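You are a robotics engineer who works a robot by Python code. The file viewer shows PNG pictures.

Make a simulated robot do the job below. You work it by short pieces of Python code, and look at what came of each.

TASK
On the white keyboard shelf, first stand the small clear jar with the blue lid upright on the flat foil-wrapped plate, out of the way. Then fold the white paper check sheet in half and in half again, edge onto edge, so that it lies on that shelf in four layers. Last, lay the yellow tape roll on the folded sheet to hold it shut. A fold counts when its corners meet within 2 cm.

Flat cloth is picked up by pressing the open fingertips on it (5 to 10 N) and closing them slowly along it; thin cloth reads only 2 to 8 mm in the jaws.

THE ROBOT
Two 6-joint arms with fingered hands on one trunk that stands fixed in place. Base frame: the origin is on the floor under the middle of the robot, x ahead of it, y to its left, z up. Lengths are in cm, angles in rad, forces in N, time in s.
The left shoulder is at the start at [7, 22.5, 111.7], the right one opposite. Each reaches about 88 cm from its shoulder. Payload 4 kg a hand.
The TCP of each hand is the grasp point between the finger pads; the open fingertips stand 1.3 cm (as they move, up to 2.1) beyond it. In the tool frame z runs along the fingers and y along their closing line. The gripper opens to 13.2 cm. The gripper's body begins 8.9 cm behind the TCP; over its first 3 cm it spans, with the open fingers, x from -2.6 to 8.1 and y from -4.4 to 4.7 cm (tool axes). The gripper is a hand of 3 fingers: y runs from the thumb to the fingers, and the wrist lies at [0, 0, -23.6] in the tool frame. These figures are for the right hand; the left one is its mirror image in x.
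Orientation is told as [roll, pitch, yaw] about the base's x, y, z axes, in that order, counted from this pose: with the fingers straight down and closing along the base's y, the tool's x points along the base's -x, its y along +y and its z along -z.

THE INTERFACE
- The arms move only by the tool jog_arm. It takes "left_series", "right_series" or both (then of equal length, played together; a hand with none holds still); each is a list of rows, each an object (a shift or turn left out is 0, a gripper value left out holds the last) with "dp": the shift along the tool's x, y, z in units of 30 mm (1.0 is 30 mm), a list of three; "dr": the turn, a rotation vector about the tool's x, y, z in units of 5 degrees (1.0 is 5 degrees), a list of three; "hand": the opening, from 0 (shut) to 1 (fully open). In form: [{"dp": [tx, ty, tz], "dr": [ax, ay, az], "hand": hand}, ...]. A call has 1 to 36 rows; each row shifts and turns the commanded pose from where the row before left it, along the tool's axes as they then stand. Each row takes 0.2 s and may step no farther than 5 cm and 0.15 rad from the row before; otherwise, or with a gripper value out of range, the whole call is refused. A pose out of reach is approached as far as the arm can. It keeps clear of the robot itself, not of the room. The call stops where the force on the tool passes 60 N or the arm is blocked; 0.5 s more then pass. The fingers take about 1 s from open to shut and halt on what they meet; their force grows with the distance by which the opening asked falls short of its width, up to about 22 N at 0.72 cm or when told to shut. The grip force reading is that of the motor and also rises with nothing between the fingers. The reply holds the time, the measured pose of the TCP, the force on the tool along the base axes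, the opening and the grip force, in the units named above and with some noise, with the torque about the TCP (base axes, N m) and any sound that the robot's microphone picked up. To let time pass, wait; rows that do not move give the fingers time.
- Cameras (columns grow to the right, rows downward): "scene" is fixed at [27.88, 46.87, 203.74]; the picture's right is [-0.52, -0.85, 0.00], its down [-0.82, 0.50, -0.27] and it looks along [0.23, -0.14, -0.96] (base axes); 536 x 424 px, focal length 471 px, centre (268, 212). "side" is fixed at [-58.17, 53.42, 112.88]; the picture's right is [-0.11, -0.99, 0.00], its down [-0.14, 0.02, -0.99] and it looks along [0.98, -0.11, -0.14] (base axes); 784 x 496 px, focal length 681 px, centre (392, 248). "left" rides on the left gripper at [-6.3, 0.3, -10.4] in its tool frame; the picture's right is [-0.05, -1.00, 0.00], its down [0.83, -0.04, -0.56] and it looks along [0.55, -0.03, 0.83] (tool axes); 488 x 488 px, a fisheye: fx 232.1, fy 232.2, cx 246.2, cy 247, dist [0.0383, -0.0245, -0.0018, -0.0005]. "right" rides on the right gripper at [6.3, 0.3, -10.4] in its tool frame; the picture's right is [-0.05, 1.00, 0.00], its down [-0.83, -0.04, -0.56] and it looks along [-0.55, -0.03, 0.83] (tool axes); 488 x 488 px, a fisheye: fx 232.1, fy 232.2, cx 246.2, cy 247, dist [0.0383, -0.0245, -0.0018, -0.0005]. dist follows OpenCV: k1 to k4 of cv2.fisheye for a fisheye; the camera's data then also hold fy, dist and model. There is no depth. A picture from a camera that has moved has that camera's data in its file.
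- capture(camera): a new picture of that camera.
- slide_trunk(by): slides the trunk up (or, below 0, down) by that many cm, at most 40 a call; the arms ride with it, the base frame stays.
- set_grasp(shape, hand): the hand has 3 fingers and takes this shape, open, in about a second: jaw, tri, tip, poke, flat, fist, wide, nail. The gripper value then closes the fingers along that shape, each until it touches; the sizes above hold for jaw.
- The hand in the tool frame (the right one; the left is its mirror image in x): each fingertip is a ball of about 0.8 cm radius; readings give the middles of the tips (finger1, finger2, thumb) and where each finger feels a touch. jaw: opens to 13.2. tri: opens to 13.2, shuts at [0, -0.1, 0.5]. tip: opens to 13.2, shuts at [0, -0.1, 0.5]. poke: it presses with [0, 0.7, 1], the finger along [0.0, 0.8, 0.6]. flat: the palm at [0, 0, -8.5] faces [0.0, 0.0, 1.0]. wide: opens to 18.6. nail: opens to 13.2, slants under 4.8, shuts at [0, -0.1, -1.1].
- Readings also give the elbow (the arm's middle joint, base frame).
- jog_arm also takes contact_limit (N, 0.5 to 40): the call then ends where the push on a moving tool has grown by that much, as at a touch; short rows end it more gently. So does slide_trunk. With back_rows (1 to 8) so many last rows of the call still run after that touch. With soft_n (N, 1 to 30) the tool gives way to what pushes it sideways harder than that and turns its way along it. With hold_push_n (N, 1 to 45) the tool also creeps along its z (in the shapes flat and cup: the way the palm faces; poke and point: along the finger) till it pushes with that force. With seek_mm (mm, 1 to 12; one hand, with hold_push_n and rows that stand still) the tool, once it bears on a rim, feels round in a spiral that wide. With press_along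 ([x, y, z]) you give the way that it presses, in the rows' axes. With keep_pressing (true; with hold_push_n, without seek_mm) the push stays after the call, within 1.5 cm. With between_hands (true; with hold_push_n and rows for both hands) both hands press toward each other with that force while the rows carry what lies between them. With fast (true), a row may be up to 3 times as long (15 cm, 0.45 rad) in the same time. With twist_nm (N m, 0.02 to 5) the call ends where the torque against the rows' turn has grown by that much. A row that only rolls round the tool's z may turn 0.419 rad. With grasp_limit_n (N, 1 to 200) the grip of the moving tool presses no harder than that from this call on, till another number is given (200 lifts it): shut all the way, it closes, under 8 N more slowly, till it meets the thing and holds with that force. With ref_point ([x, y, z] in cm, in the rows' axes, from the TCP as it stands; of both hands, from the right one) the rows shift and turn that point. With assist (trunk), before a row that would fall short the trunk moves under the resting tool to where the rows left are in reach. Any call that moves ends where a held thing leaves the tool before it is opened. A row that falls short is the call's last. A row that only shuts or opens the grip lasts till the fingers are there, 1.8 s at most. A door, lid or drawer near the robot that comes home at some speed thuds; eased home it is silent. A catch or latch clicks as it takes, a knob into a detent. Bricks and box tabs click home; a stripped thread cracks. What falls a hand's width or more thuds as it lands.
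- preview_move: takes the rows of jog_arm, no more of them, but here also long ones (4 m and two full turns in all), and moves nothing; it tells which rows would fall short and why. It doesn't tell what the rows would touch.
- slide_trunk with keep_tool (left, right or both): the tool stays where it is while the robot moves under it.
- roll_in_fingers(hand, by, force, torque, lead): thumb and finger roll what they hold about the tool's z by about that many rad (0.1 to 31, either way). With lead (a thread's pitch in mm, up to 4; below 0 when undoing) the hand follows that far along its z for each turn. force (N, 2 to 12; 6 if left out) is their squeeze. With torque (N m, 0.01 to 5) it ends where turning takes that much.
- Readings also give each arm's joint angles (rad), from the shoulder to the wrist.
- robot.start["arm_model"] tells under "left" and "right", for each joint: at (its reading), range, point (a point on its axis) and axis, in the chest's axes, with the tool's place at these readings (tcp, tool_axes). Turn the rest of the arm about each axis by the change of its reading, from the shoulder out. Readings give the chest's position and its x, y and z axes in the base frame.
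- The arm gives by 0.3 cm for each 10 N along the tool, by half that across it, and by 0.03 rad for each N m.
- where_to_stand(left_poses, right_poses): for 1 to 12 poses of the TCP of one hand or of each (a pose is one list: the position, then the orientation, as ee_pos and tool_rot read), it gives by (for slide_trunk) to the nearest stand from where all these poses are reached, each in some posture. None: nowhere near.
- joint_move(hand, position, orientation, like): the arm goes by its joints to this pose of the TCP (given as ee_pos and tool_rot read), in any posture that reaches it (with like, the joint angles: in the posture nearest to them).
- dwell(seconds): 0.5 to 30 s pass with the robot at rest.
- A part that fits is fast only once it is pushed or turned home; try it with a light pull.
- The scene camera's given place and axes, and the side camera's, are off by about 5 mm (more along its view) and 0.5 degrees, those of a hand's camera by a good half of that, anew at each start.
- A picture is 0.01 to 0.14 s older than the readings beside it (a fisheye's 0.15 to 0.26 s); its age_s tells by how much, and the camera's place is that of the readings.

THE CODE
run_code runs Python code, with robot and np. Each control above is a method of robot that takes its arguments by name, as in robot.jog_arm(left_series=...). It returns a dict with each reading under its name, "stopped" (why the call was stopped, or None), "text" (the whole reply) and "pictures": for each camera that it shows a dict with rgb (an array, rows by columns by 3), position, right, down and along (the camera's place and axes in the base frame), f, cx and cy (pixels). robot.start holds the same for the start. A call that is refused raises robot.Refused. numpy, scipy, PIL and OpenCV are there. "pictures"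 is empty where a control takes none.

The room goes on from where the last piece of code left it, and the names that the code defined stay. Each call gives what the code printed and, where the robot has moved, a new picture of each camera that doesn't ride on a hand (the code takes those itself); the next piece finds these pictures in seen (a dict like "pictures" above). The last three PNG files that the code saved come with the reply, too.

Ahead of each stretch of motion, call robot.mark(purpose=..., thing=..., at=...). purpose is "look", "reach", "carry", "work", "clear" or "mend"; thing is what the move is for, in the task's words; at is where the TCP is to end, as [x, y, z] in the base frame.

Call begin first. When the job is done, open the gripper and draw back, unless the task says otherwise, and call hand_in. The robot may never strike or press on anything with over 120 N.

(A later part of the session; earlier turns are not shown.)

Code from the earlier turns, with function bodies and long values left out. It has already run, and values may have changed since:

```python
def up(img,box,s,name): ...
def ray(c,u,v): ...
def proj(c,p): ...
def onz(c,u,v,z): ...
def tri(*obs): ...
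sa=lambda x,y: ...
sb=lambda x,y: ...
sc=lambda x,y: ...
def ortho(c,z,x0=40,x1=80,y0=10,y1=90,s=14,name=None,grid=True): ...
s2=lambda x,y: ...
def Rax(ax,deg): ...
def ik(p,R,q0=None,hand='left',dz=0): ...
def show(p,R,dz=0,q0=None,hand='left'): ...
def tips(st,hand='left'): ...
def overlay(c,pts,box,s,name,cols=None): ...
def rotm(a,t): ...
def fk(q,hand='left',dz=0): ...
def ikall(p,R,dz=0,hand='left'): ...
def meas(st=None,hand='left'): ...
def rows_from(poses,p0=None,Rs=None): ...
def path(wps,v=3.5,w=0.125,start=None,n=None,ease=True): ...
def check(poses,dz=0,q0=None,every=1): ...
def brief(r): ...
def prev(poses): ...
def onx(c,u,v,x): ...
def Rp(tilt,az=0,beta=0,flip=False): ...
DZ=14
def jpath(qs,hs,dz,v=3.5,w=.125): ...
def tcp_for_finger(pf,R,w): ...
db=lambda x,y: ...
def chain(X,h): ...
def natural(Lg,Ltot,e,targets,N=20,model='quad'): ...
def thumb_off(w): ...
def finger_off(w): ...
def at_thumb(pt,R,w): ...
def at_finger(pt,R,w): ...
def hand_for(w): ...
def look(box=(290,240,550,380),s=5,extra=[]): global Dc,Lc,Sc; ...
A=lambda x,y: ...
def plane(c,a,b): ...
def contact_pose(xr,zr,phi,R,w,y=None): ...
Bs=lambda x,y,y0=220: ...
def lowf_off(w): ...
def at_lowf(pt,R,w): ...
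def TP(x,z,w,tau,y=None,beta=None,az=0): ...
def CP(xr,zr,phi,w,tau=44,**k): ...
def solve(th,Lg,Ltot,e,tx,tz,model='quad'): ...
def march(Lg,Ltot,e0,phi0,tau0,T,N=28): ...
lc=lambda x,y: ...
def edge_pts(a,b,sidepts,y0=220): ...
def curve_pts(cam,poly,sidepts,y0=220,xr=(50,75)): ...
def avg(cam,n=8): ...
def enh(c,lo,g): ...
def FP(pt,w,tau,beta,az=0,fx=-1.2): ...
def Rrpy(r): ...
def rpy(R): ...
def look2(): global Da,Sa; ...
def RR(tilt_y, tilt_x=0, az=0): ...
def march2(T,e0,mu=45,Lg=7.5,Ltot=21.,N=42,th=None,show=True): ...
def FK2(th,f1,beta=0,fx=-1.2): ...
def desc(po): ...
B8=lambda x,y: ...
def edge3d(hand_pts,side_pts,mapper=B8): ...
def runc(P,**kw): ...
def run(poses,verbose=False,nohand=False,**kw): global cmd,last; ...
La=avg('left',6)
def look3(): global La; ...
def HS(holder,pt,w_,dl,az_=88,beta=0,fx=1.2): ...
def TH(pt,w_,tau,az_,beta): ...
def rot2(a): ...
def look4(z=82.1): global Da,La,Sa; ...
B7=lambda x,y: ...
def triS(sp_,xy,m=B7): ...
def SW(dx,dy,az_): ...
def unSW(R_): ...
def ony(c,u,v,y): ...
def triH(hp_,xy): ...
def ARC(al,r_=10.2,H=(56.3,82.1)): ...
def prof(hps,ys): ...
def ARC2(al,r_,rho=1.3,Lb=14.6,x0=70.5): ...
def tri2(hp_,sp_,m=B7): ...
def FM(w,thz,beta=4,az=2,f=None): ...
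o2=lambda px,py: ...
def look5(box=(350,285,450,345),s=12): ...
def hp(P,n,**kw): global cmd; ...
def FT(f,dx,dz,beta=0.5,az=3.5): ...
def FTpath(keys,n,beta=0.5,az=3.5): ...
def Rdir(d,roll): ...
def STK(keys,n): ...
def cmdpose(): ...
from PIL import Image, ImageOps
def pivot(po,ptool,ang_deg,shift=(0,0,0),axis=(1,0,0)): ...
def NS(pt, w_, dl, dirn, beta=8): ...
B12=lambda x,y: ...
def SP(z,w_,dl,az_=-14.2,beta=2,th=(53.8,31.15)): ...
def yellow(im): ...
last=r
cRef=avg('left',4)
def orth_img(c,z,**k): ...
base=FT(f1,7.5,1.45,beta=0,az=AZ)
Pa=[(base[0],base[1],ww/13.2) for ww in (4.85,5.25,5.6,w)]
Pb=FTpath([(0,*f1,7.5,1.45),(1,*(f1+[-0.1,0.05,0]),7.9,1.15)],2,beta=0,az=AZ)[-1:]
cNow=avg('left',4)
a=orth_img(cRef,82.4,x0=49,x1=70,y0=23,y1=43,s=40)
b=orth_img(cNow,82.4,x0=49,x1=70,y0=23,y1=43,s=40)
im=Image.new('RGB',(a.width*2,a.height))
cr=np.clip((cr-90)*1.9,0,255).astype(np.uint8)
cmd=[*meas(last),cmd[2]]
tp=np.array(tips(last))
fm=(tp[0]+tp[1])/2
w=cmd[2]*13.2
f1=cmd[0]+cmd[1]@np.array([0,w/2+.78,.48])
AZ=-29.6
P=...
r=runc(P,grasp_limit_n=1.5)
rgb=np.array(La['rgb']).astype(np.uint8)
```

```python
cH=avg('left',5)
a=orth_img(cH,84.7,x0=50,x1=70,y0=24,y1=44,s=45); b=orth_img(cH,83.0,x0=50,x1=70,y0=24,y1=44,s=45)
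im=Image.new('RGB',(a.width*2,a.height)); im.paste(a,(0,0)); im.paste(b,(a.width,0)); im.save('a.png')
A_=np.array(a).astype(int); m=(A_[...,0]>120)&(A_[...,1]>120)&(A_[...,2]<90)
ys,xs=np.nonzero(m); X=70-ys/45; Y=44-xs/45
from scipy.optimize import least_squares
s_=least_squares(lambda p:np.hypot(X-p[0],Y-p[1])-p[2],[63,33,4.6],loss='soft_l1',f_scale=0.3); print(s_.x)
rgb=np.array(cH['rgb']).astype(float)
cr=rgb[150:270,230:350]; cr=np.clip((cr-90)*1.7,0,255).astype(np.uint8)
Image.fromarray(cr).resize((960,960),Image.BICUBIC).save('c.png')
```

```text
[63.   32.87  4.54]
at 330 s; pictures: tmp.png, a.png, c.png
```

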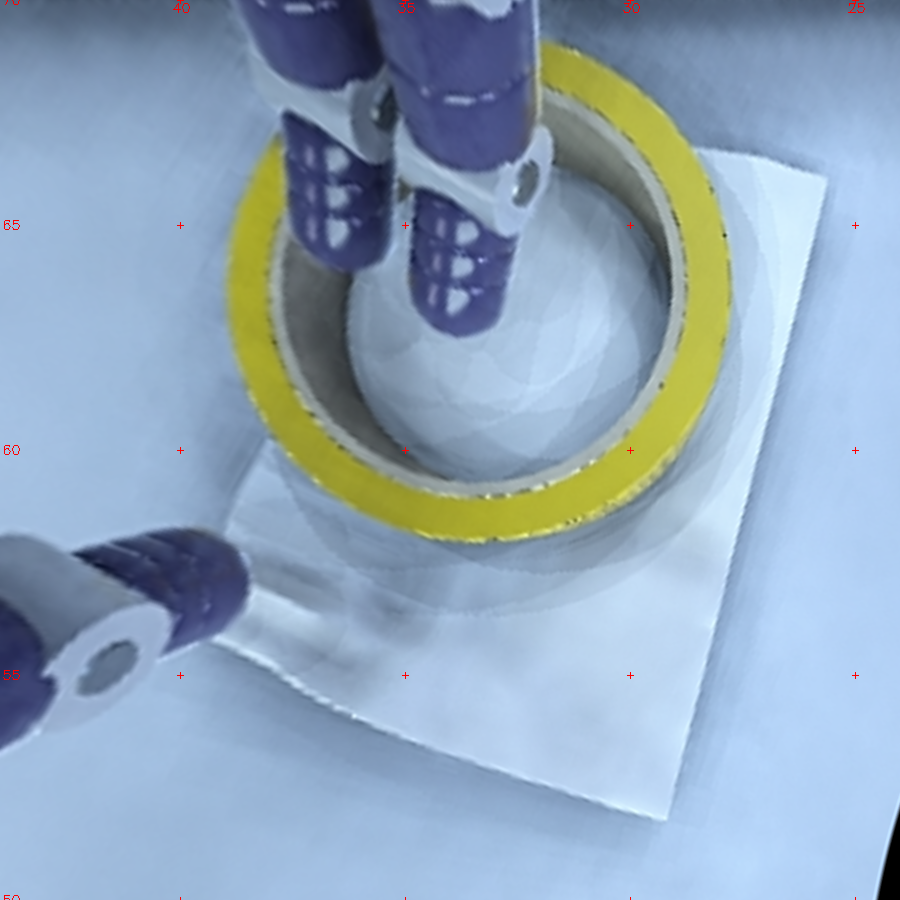

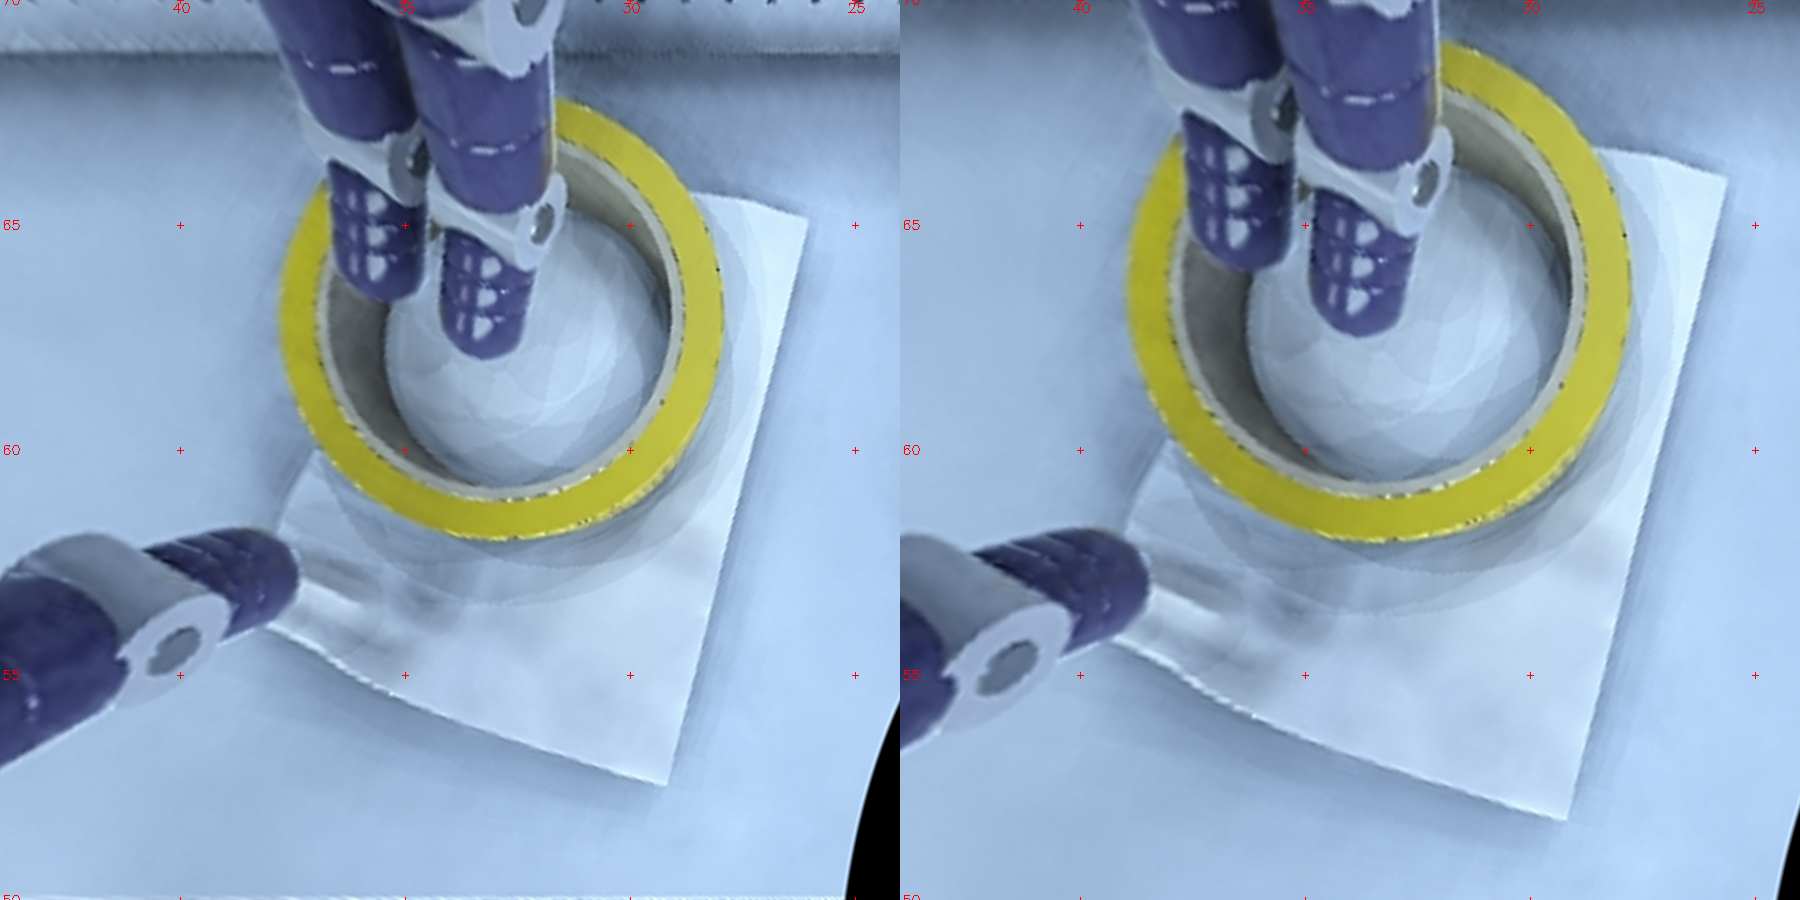

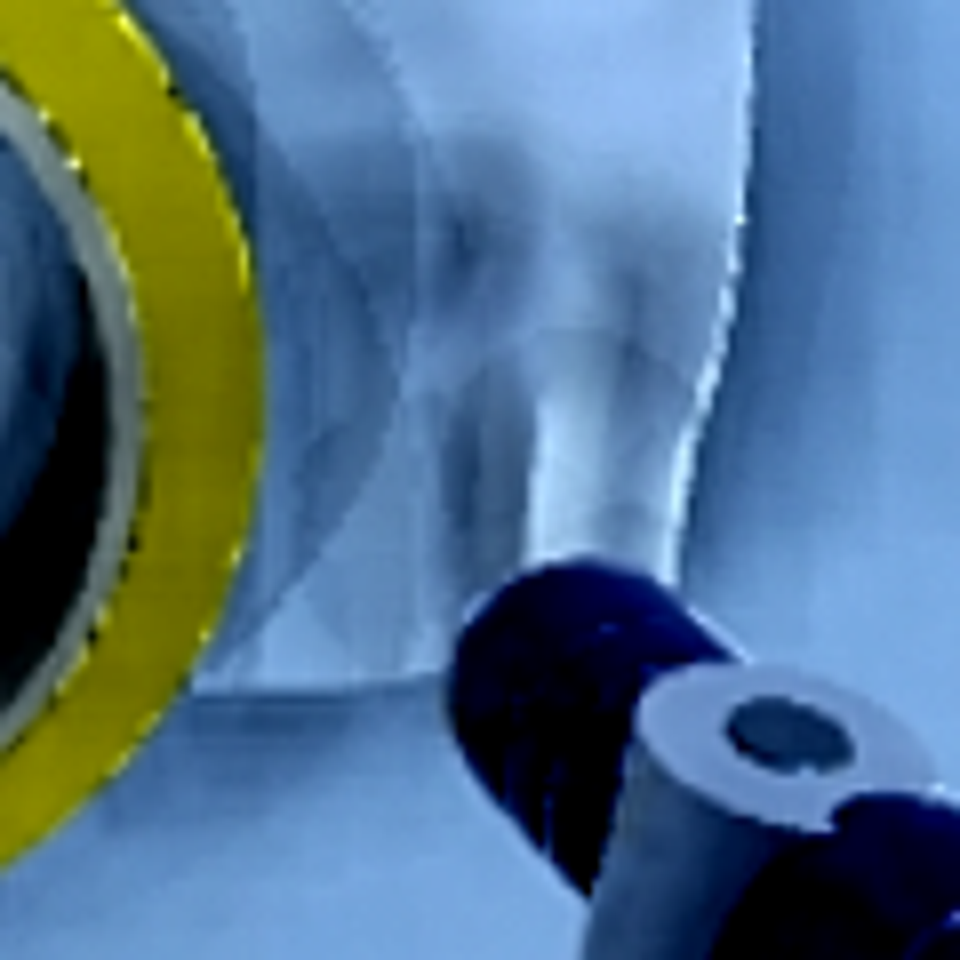

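```python
H=np.array([62.2,34.45])
P=FTpath([(0,62.3,34.2,86.6,5.6,0.7),(0.35,H[0],H[1],85.6,4.9,0.55),(0.6,H[0],H[1],84.5,4.85,0.45),(1,H[0],H[1],82.8,4.9,0.45)],10,beta=0,az=AZ)
check(P,DZ,every=3)
robot.mark(purpose="mend", thing="folded check sheet (set the thumb behind the tuck again)", at=[float(v) for v in P[-1][0]])
r=runc(P,contact_limit=3.0,grasp_limit_n=1.5)
print(np.round(tips(last),2))
look5((370,285,470,350),s=12)
rgb=np.array(La['rgb']).astype(np.uint8)
Image.fromarray(rgb).resize((976,976),Image.BICUBIC).save('c.png')
```

```text
0 [60.05 35.56 87.12] q [ 1.94  0.26  1.23 -0.23 -0.77 -0.59] dq 0.03 e 0.00 elb [ 40.  31. 133.] wr [ 62.  34. 111.]
3 [60.17 35.6  86.09] q [ 1.92  0.27  1.22 -0.22 -0.74 -0.6 ] dq 0.01 e 0.00 elb [ 40.  31. 133.] wr [ 62.  35. 110.]
6 [60.18 35.6  84.72] q [ 1.89  0.27  1.21 -0.2  -0.71 -0.62] dq 0.01 e 0.00 elb [ 40.  31. 132.] wr [ 62.  35. 108.]
9 [60.16 35.61 83.45] q [ 1.85  0.27  1.19 -0.18 -0.7  -0.63] dq 0.01 e 0.00 elb [ 41.  31. 131.] wr [ 62.  35. 107.]
t 333.1 stopped stopped in row 10 (left hand): the force on the tool changed by as much as was asked; the commanded pose now lies on the row's line, as far along as the tool got pos [60.17, 35.55, 83.66] rot [-0.082, 0.0, -2.089] F [0.5, -0.2, 0.1] w 3.15 grip 0.1 q [1.843, 0.255, 0.0, 1.159, -0.182, -0.726, -0.623]
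stopped in row 10 (left hand): the force on the tool changed by as much as was asked; the commanded pose now lies on the row's line, as far along as the tool got
[[61.65 33.36 82.94]
 [62.84 35.41 82.96]
 [57.92 36.87 83.47]]
at 333 s; pictures: scene, side, a.png, b.png, c.png
```

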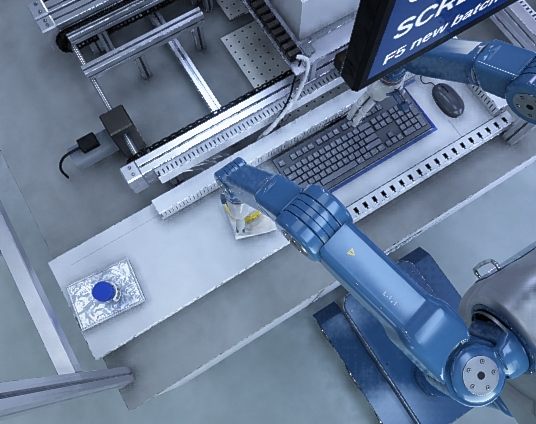

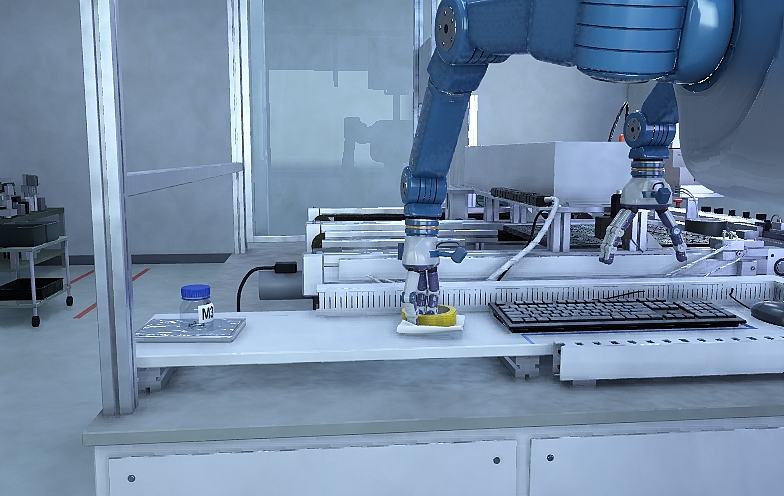

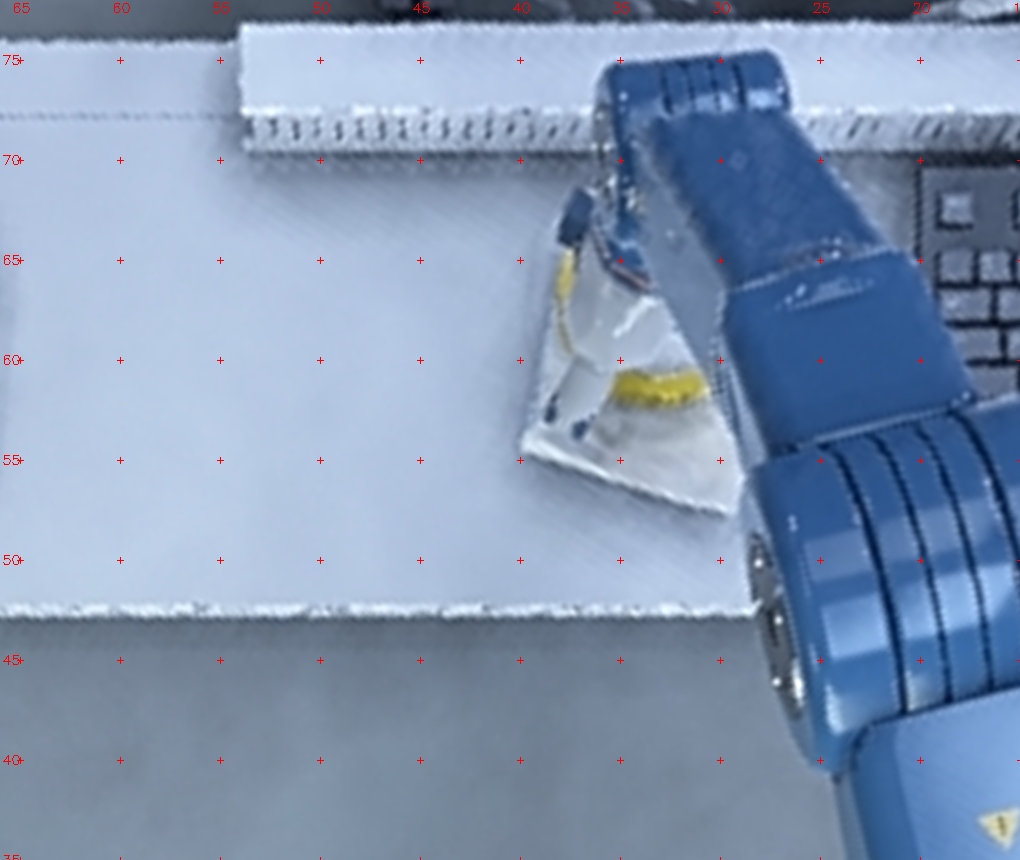

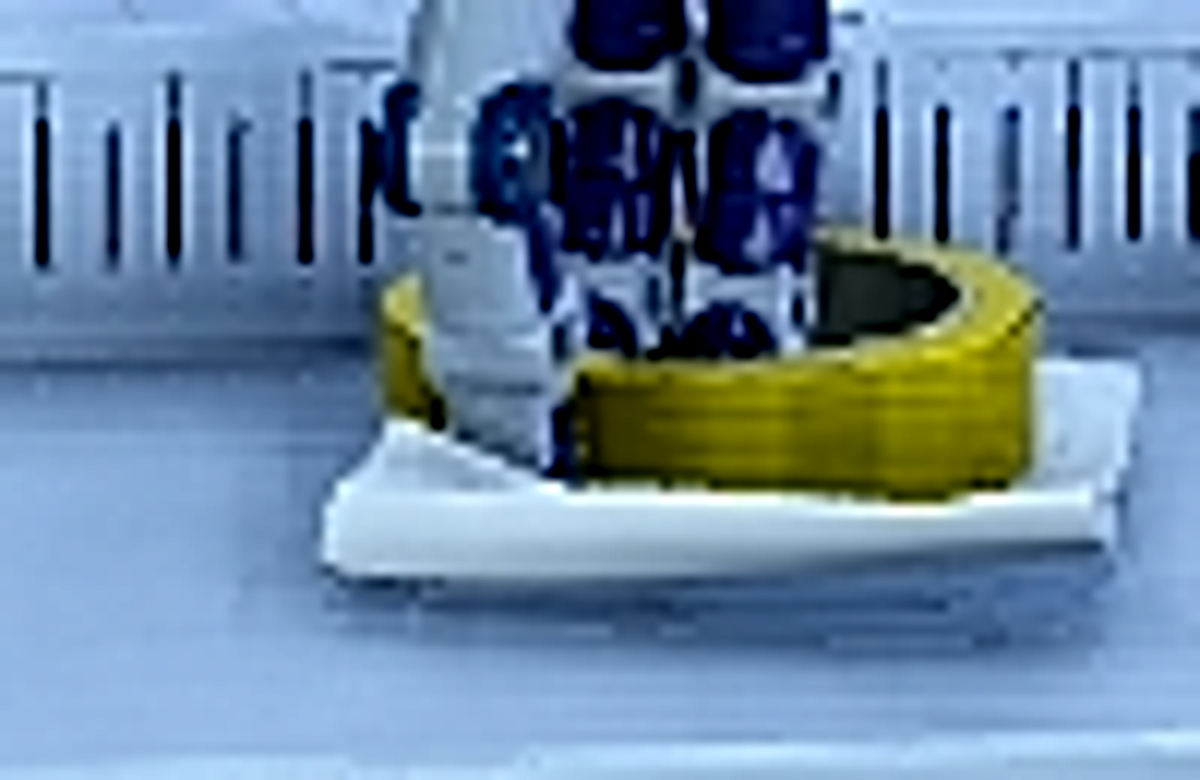

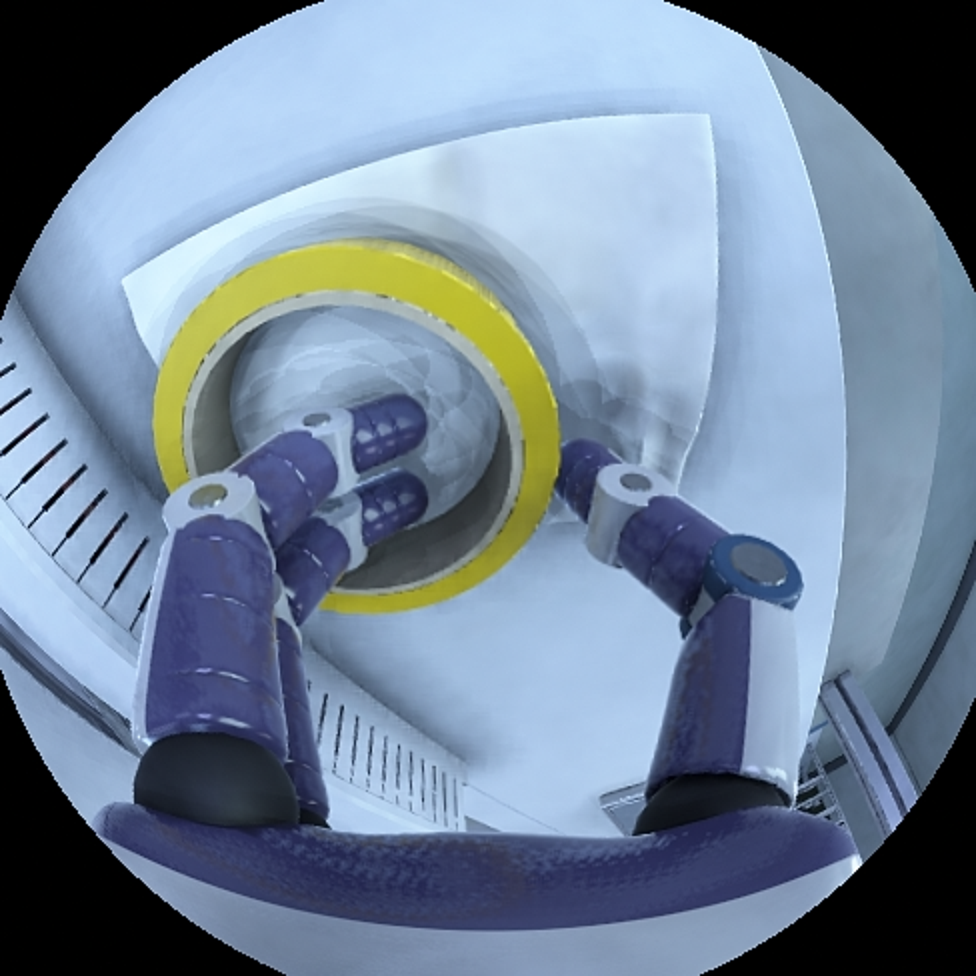

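```python
cRef=avg('left',4)
w=np.hypot(4.9,0.45)-1.7
f0=cmd[0]+cmd[1]@np.array([0,w/2+.78,.48]); print(np.round(f0,2), cmd[2]*13.2, w)
P0=[FT(f0,4.9,0.5,beta=0,az=AZ)]*3
P1=FTpath([(0,*f0,4.9,0.5),(1,*f0,6.7,0.5)],5,beta=0,az=AZ)
robot.mark(purpose="work", thing="folded check sheet (smooth the raised end of the fold)", at=[float(v) for v in P1[-1][0]])
r=hp(P0+P1,5,grasp_limit_n=1.5)
print(np.round(tips(last),2))
look5((370,285,470,350),s=12)
rgb=np.array(La['rgb']).astype(np.uint8)
Image.fromarray(rgb).resize((976,976),Image.BICUBIC).save('c.png')
```

```text
[62.21 34.39 82.99] 3.220619879649311 3.220619879649311
t 335.2 stopped None pos [59.5, 35.97, 83.65] rot [-0.053, -0.002, -2.085] F [0.5, -0.4, 4.6] w 5.33 grip 0.9 q [1.869, 0.286, 0.0, 1.218, -0.183, -0.668, -0.639]
[[62.   33.13 83.02]
 [63.11 35.28 82.98]
 [56.63 37.57 83.47]]
at 335 s; pictures: scene, side, a.png, b.png, c.png
```

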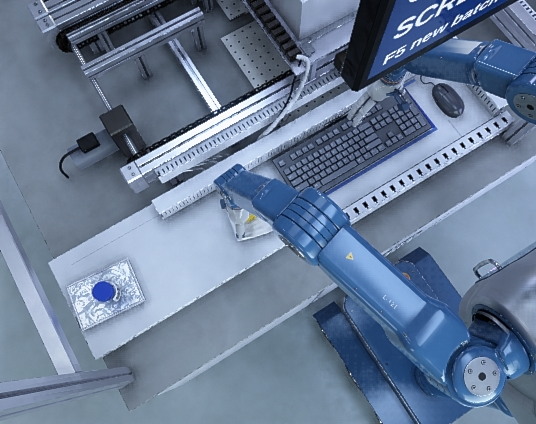

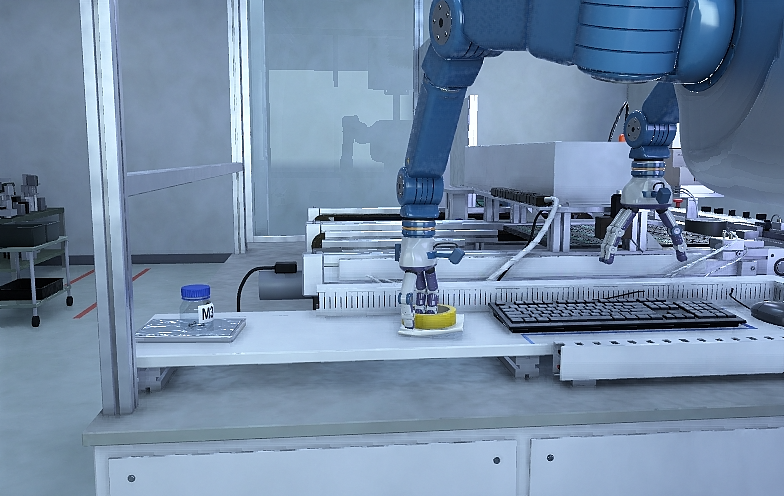

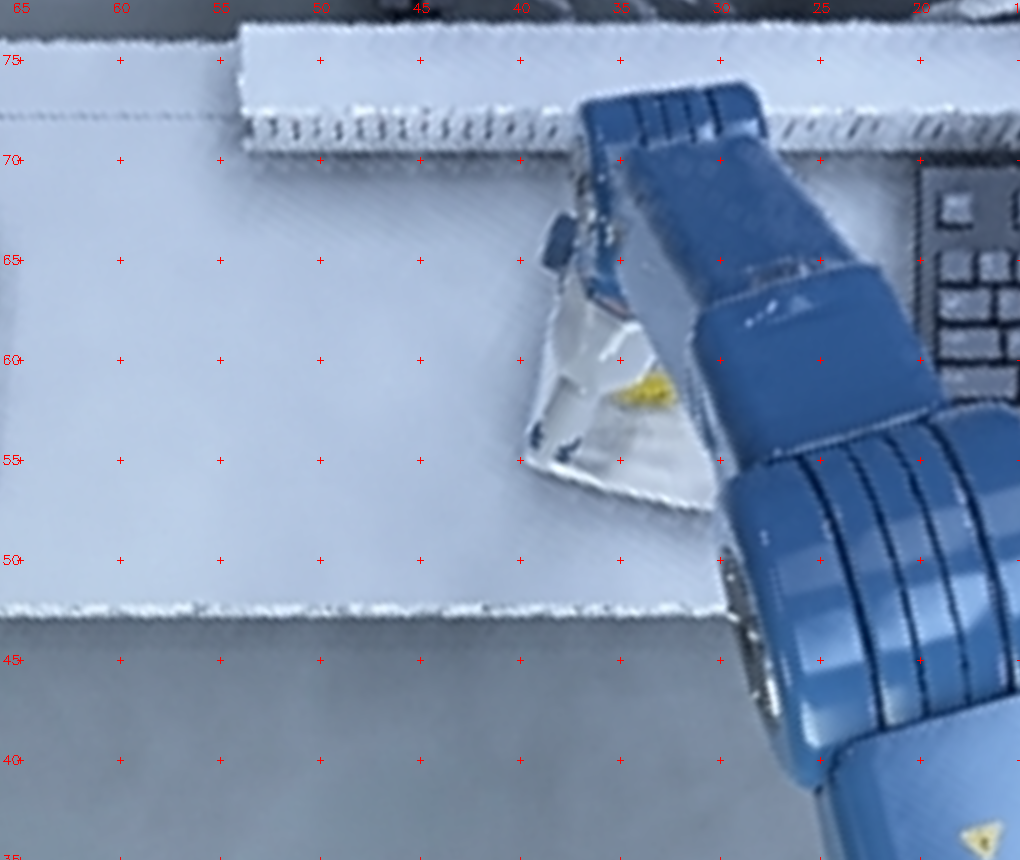

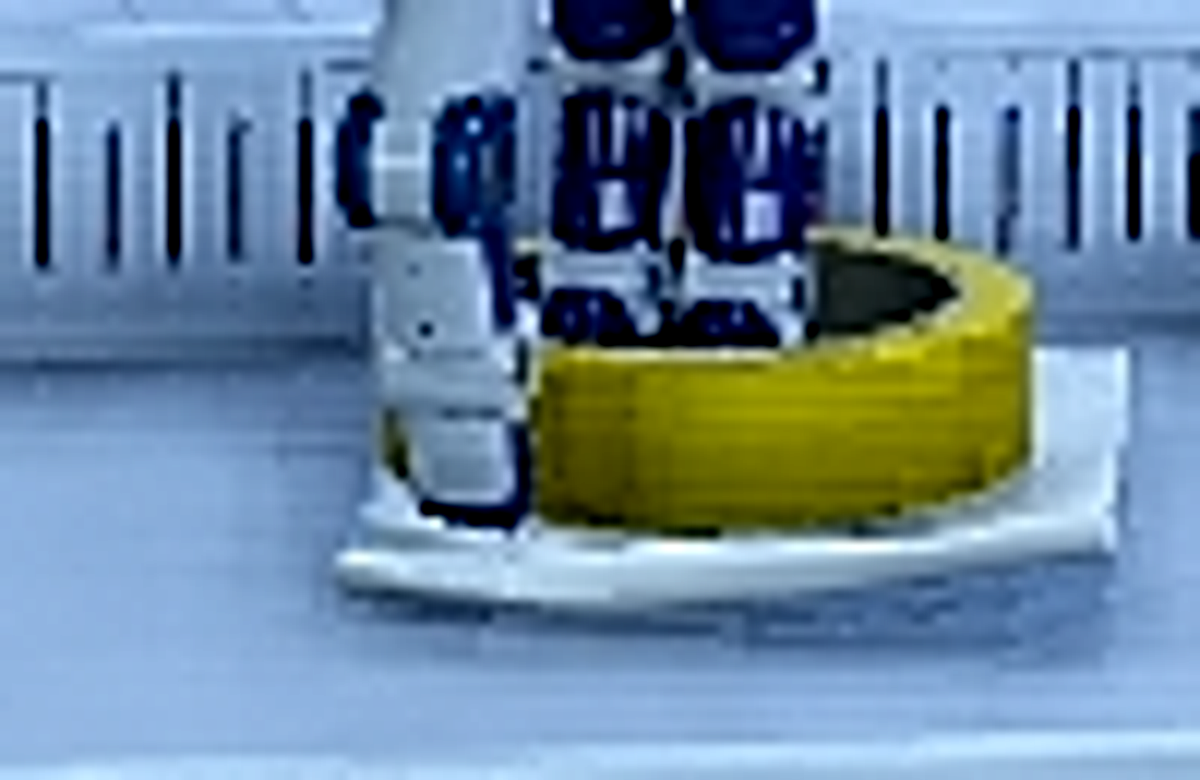

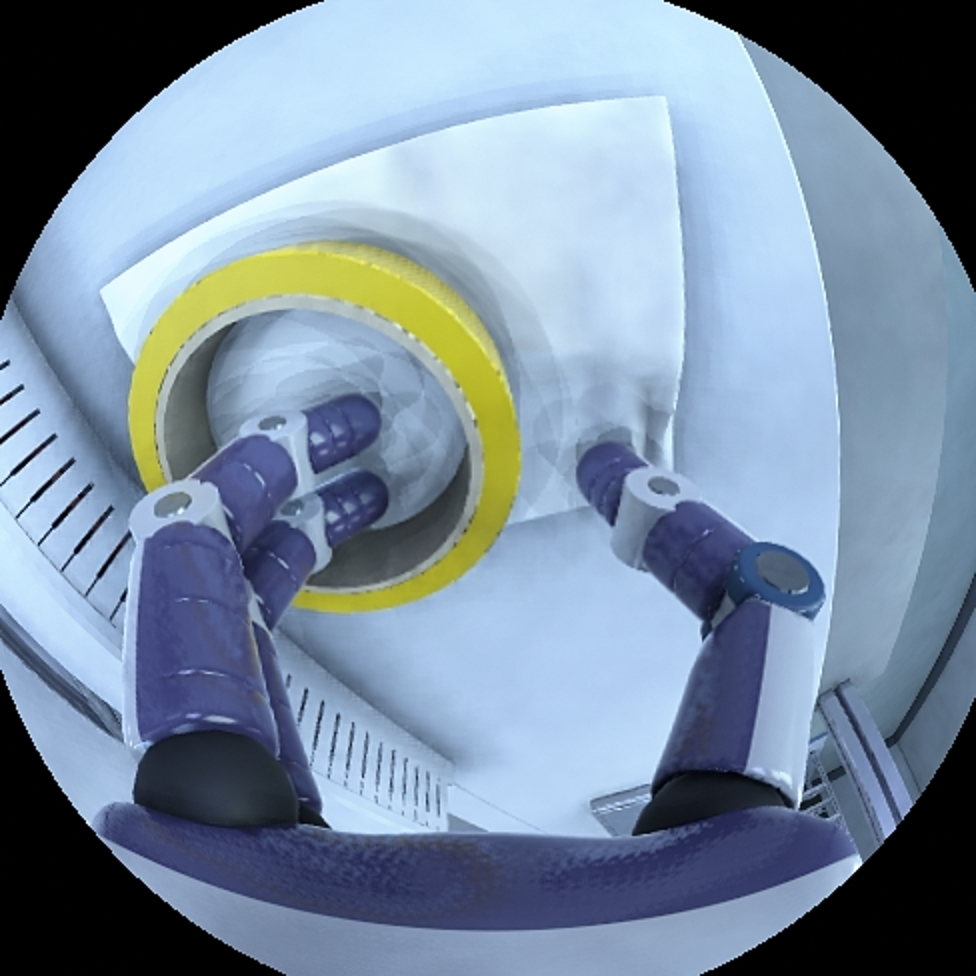

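```python
cNow=avg('left',4)
a=orth_img(cRef,82.6,x0=49,x1=70,y0=23,y1=43,s=40); b=orth_img(cNow,82.6,x0=49,x1=70,y0=23,y1=43,s=40)
im=Image.new('RGB',(a.width*2,a.height)); im.paste(a,(0,0)); im.paste(b,(a.width,0)); im.save('a.png')
rgb=np.array(cNow['rgb']).astype(float)
cr=rgb[160:280,240:360]; cr=np.clip((cr-90)*1.6,0,255).astype(np.uint8)
Image.fromarray(cr).resize((960,960),Image.BICUBIC).save('c.png')
Sa=avg('scene',6); ortho(Sa,82.6,49,63,28,44,60,'b.png')
```

```text
at 335 s; pictures: a.png, c.png, b.png
```

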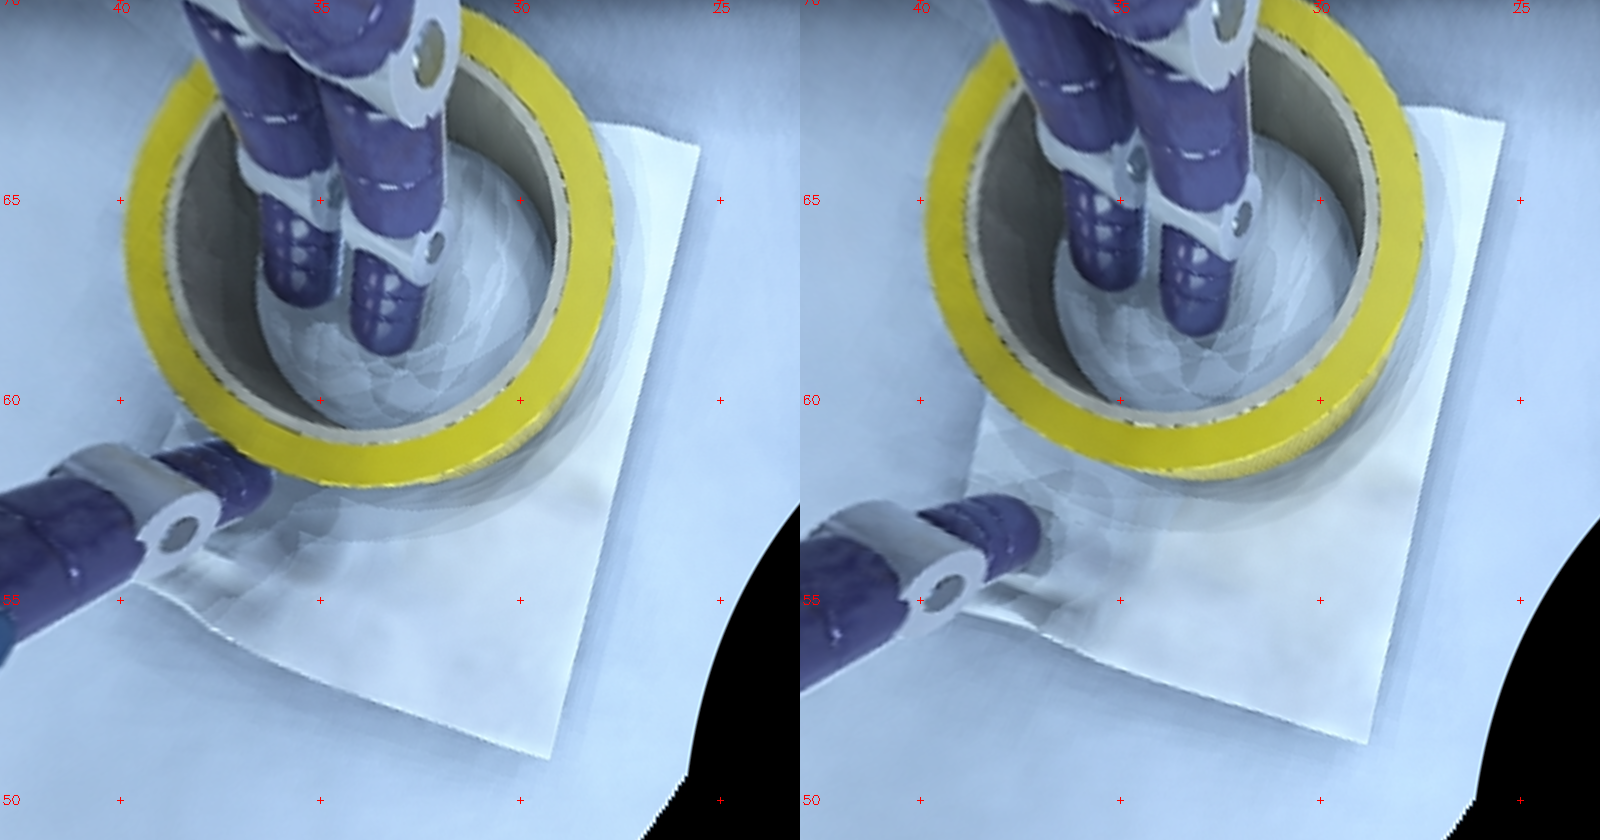

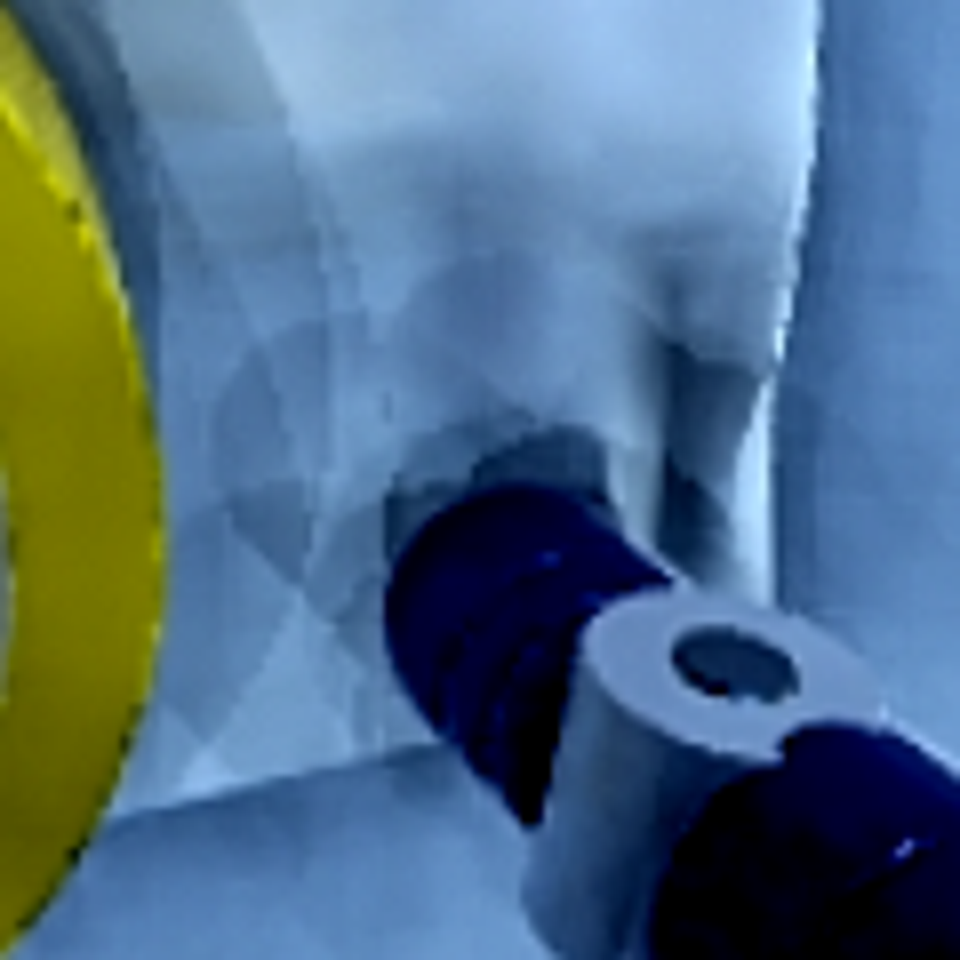

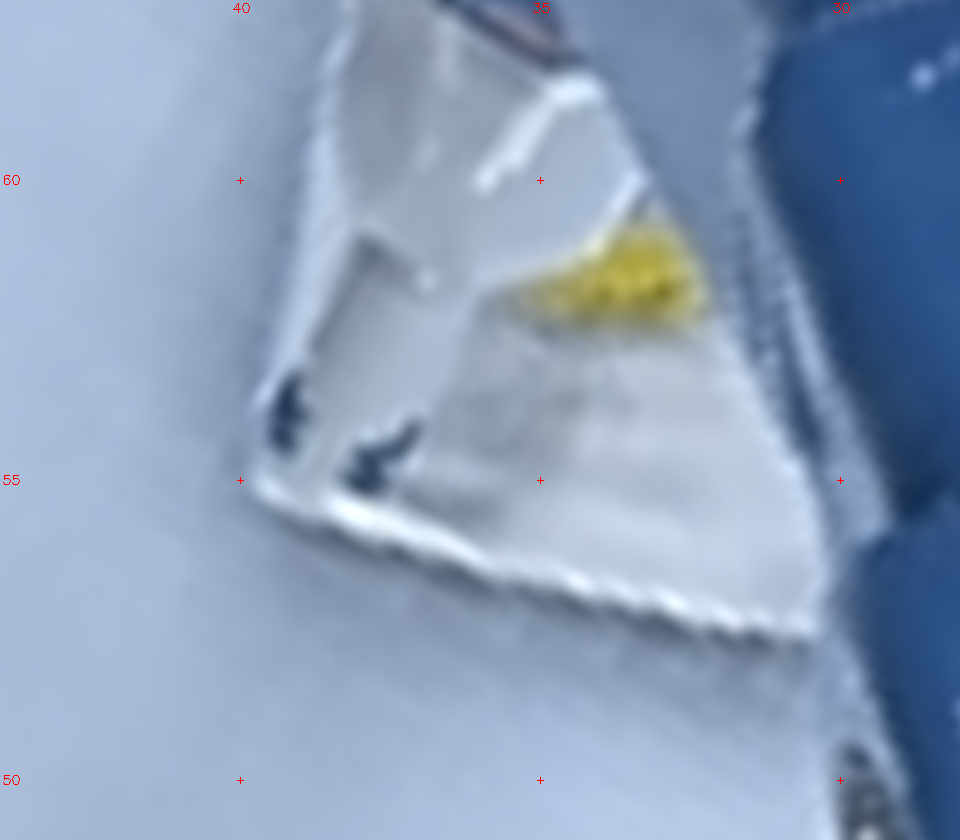

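```python
w=np.hypot(6.7,0.5)-1.7
f0=cmd[0]+cmd[1]@np.array([0,w/2+.78,.48]); print(np.round(f0,2), cmd[2]*13.2, w)
P1=FTpath([(0,*f0,6.7,0.5),(1,*f0,7.8,0.3)],3,beta=0,az=AZ)
robot.mark(purpose="work", thing="folded check sheet (smooth the raised end of the fold)", at=[float(v) for v in P1[-1][0]])
r=hp(P1,5.5,grasp_limit_n=1.5)
print(np.round(tips(last),2))
look5((370,285,470,350),s=12)
cNow=avg('left',4)
rgb=np.array(cNow['rgb']).astype(float)
cr=rgb[160:280,240:360]; cr=np.clip((cr-90)*1.6,0,255).astype(np.uint8)
Image.fromarray(cr).resize((960,960),Image.BICUBIC).save('c.png')
a=orth_img(cNow,82.6,x0=49,x1=70,y0=23,y1=43,s=40); b=orth_img(Sa,82.6,x0=49,x1=70,y0=23,y1=43,s=40)
im=Image.new('RGB',(a.width*2,a.height)); im.paste(a,(0,0)); im.paste(b,(a.width,0)); im.save('a.png')
Image.open('b.png').copy().save('b.png')
```

```text
[62.21 34.39 82.97] 5.01863081289633 5.01863081289633
t 336.3 stopped None pos [58.84, 36.18, 83.59] rot [-0.017, -0.003, -2.08] F [0.4, -0.4, 4.9] w 5.87 grip 0.0 q [1.894, 0.314, 0.0, 1.278, -0.178, -0.604, -0.661]
[[61.5  33.33 83.03]
 [62.73 35.44 83.  ]
 [55.57 37.99 83.27]]
at 336 s; pictures: scene, side, tmp.png, a.png, b.png
```

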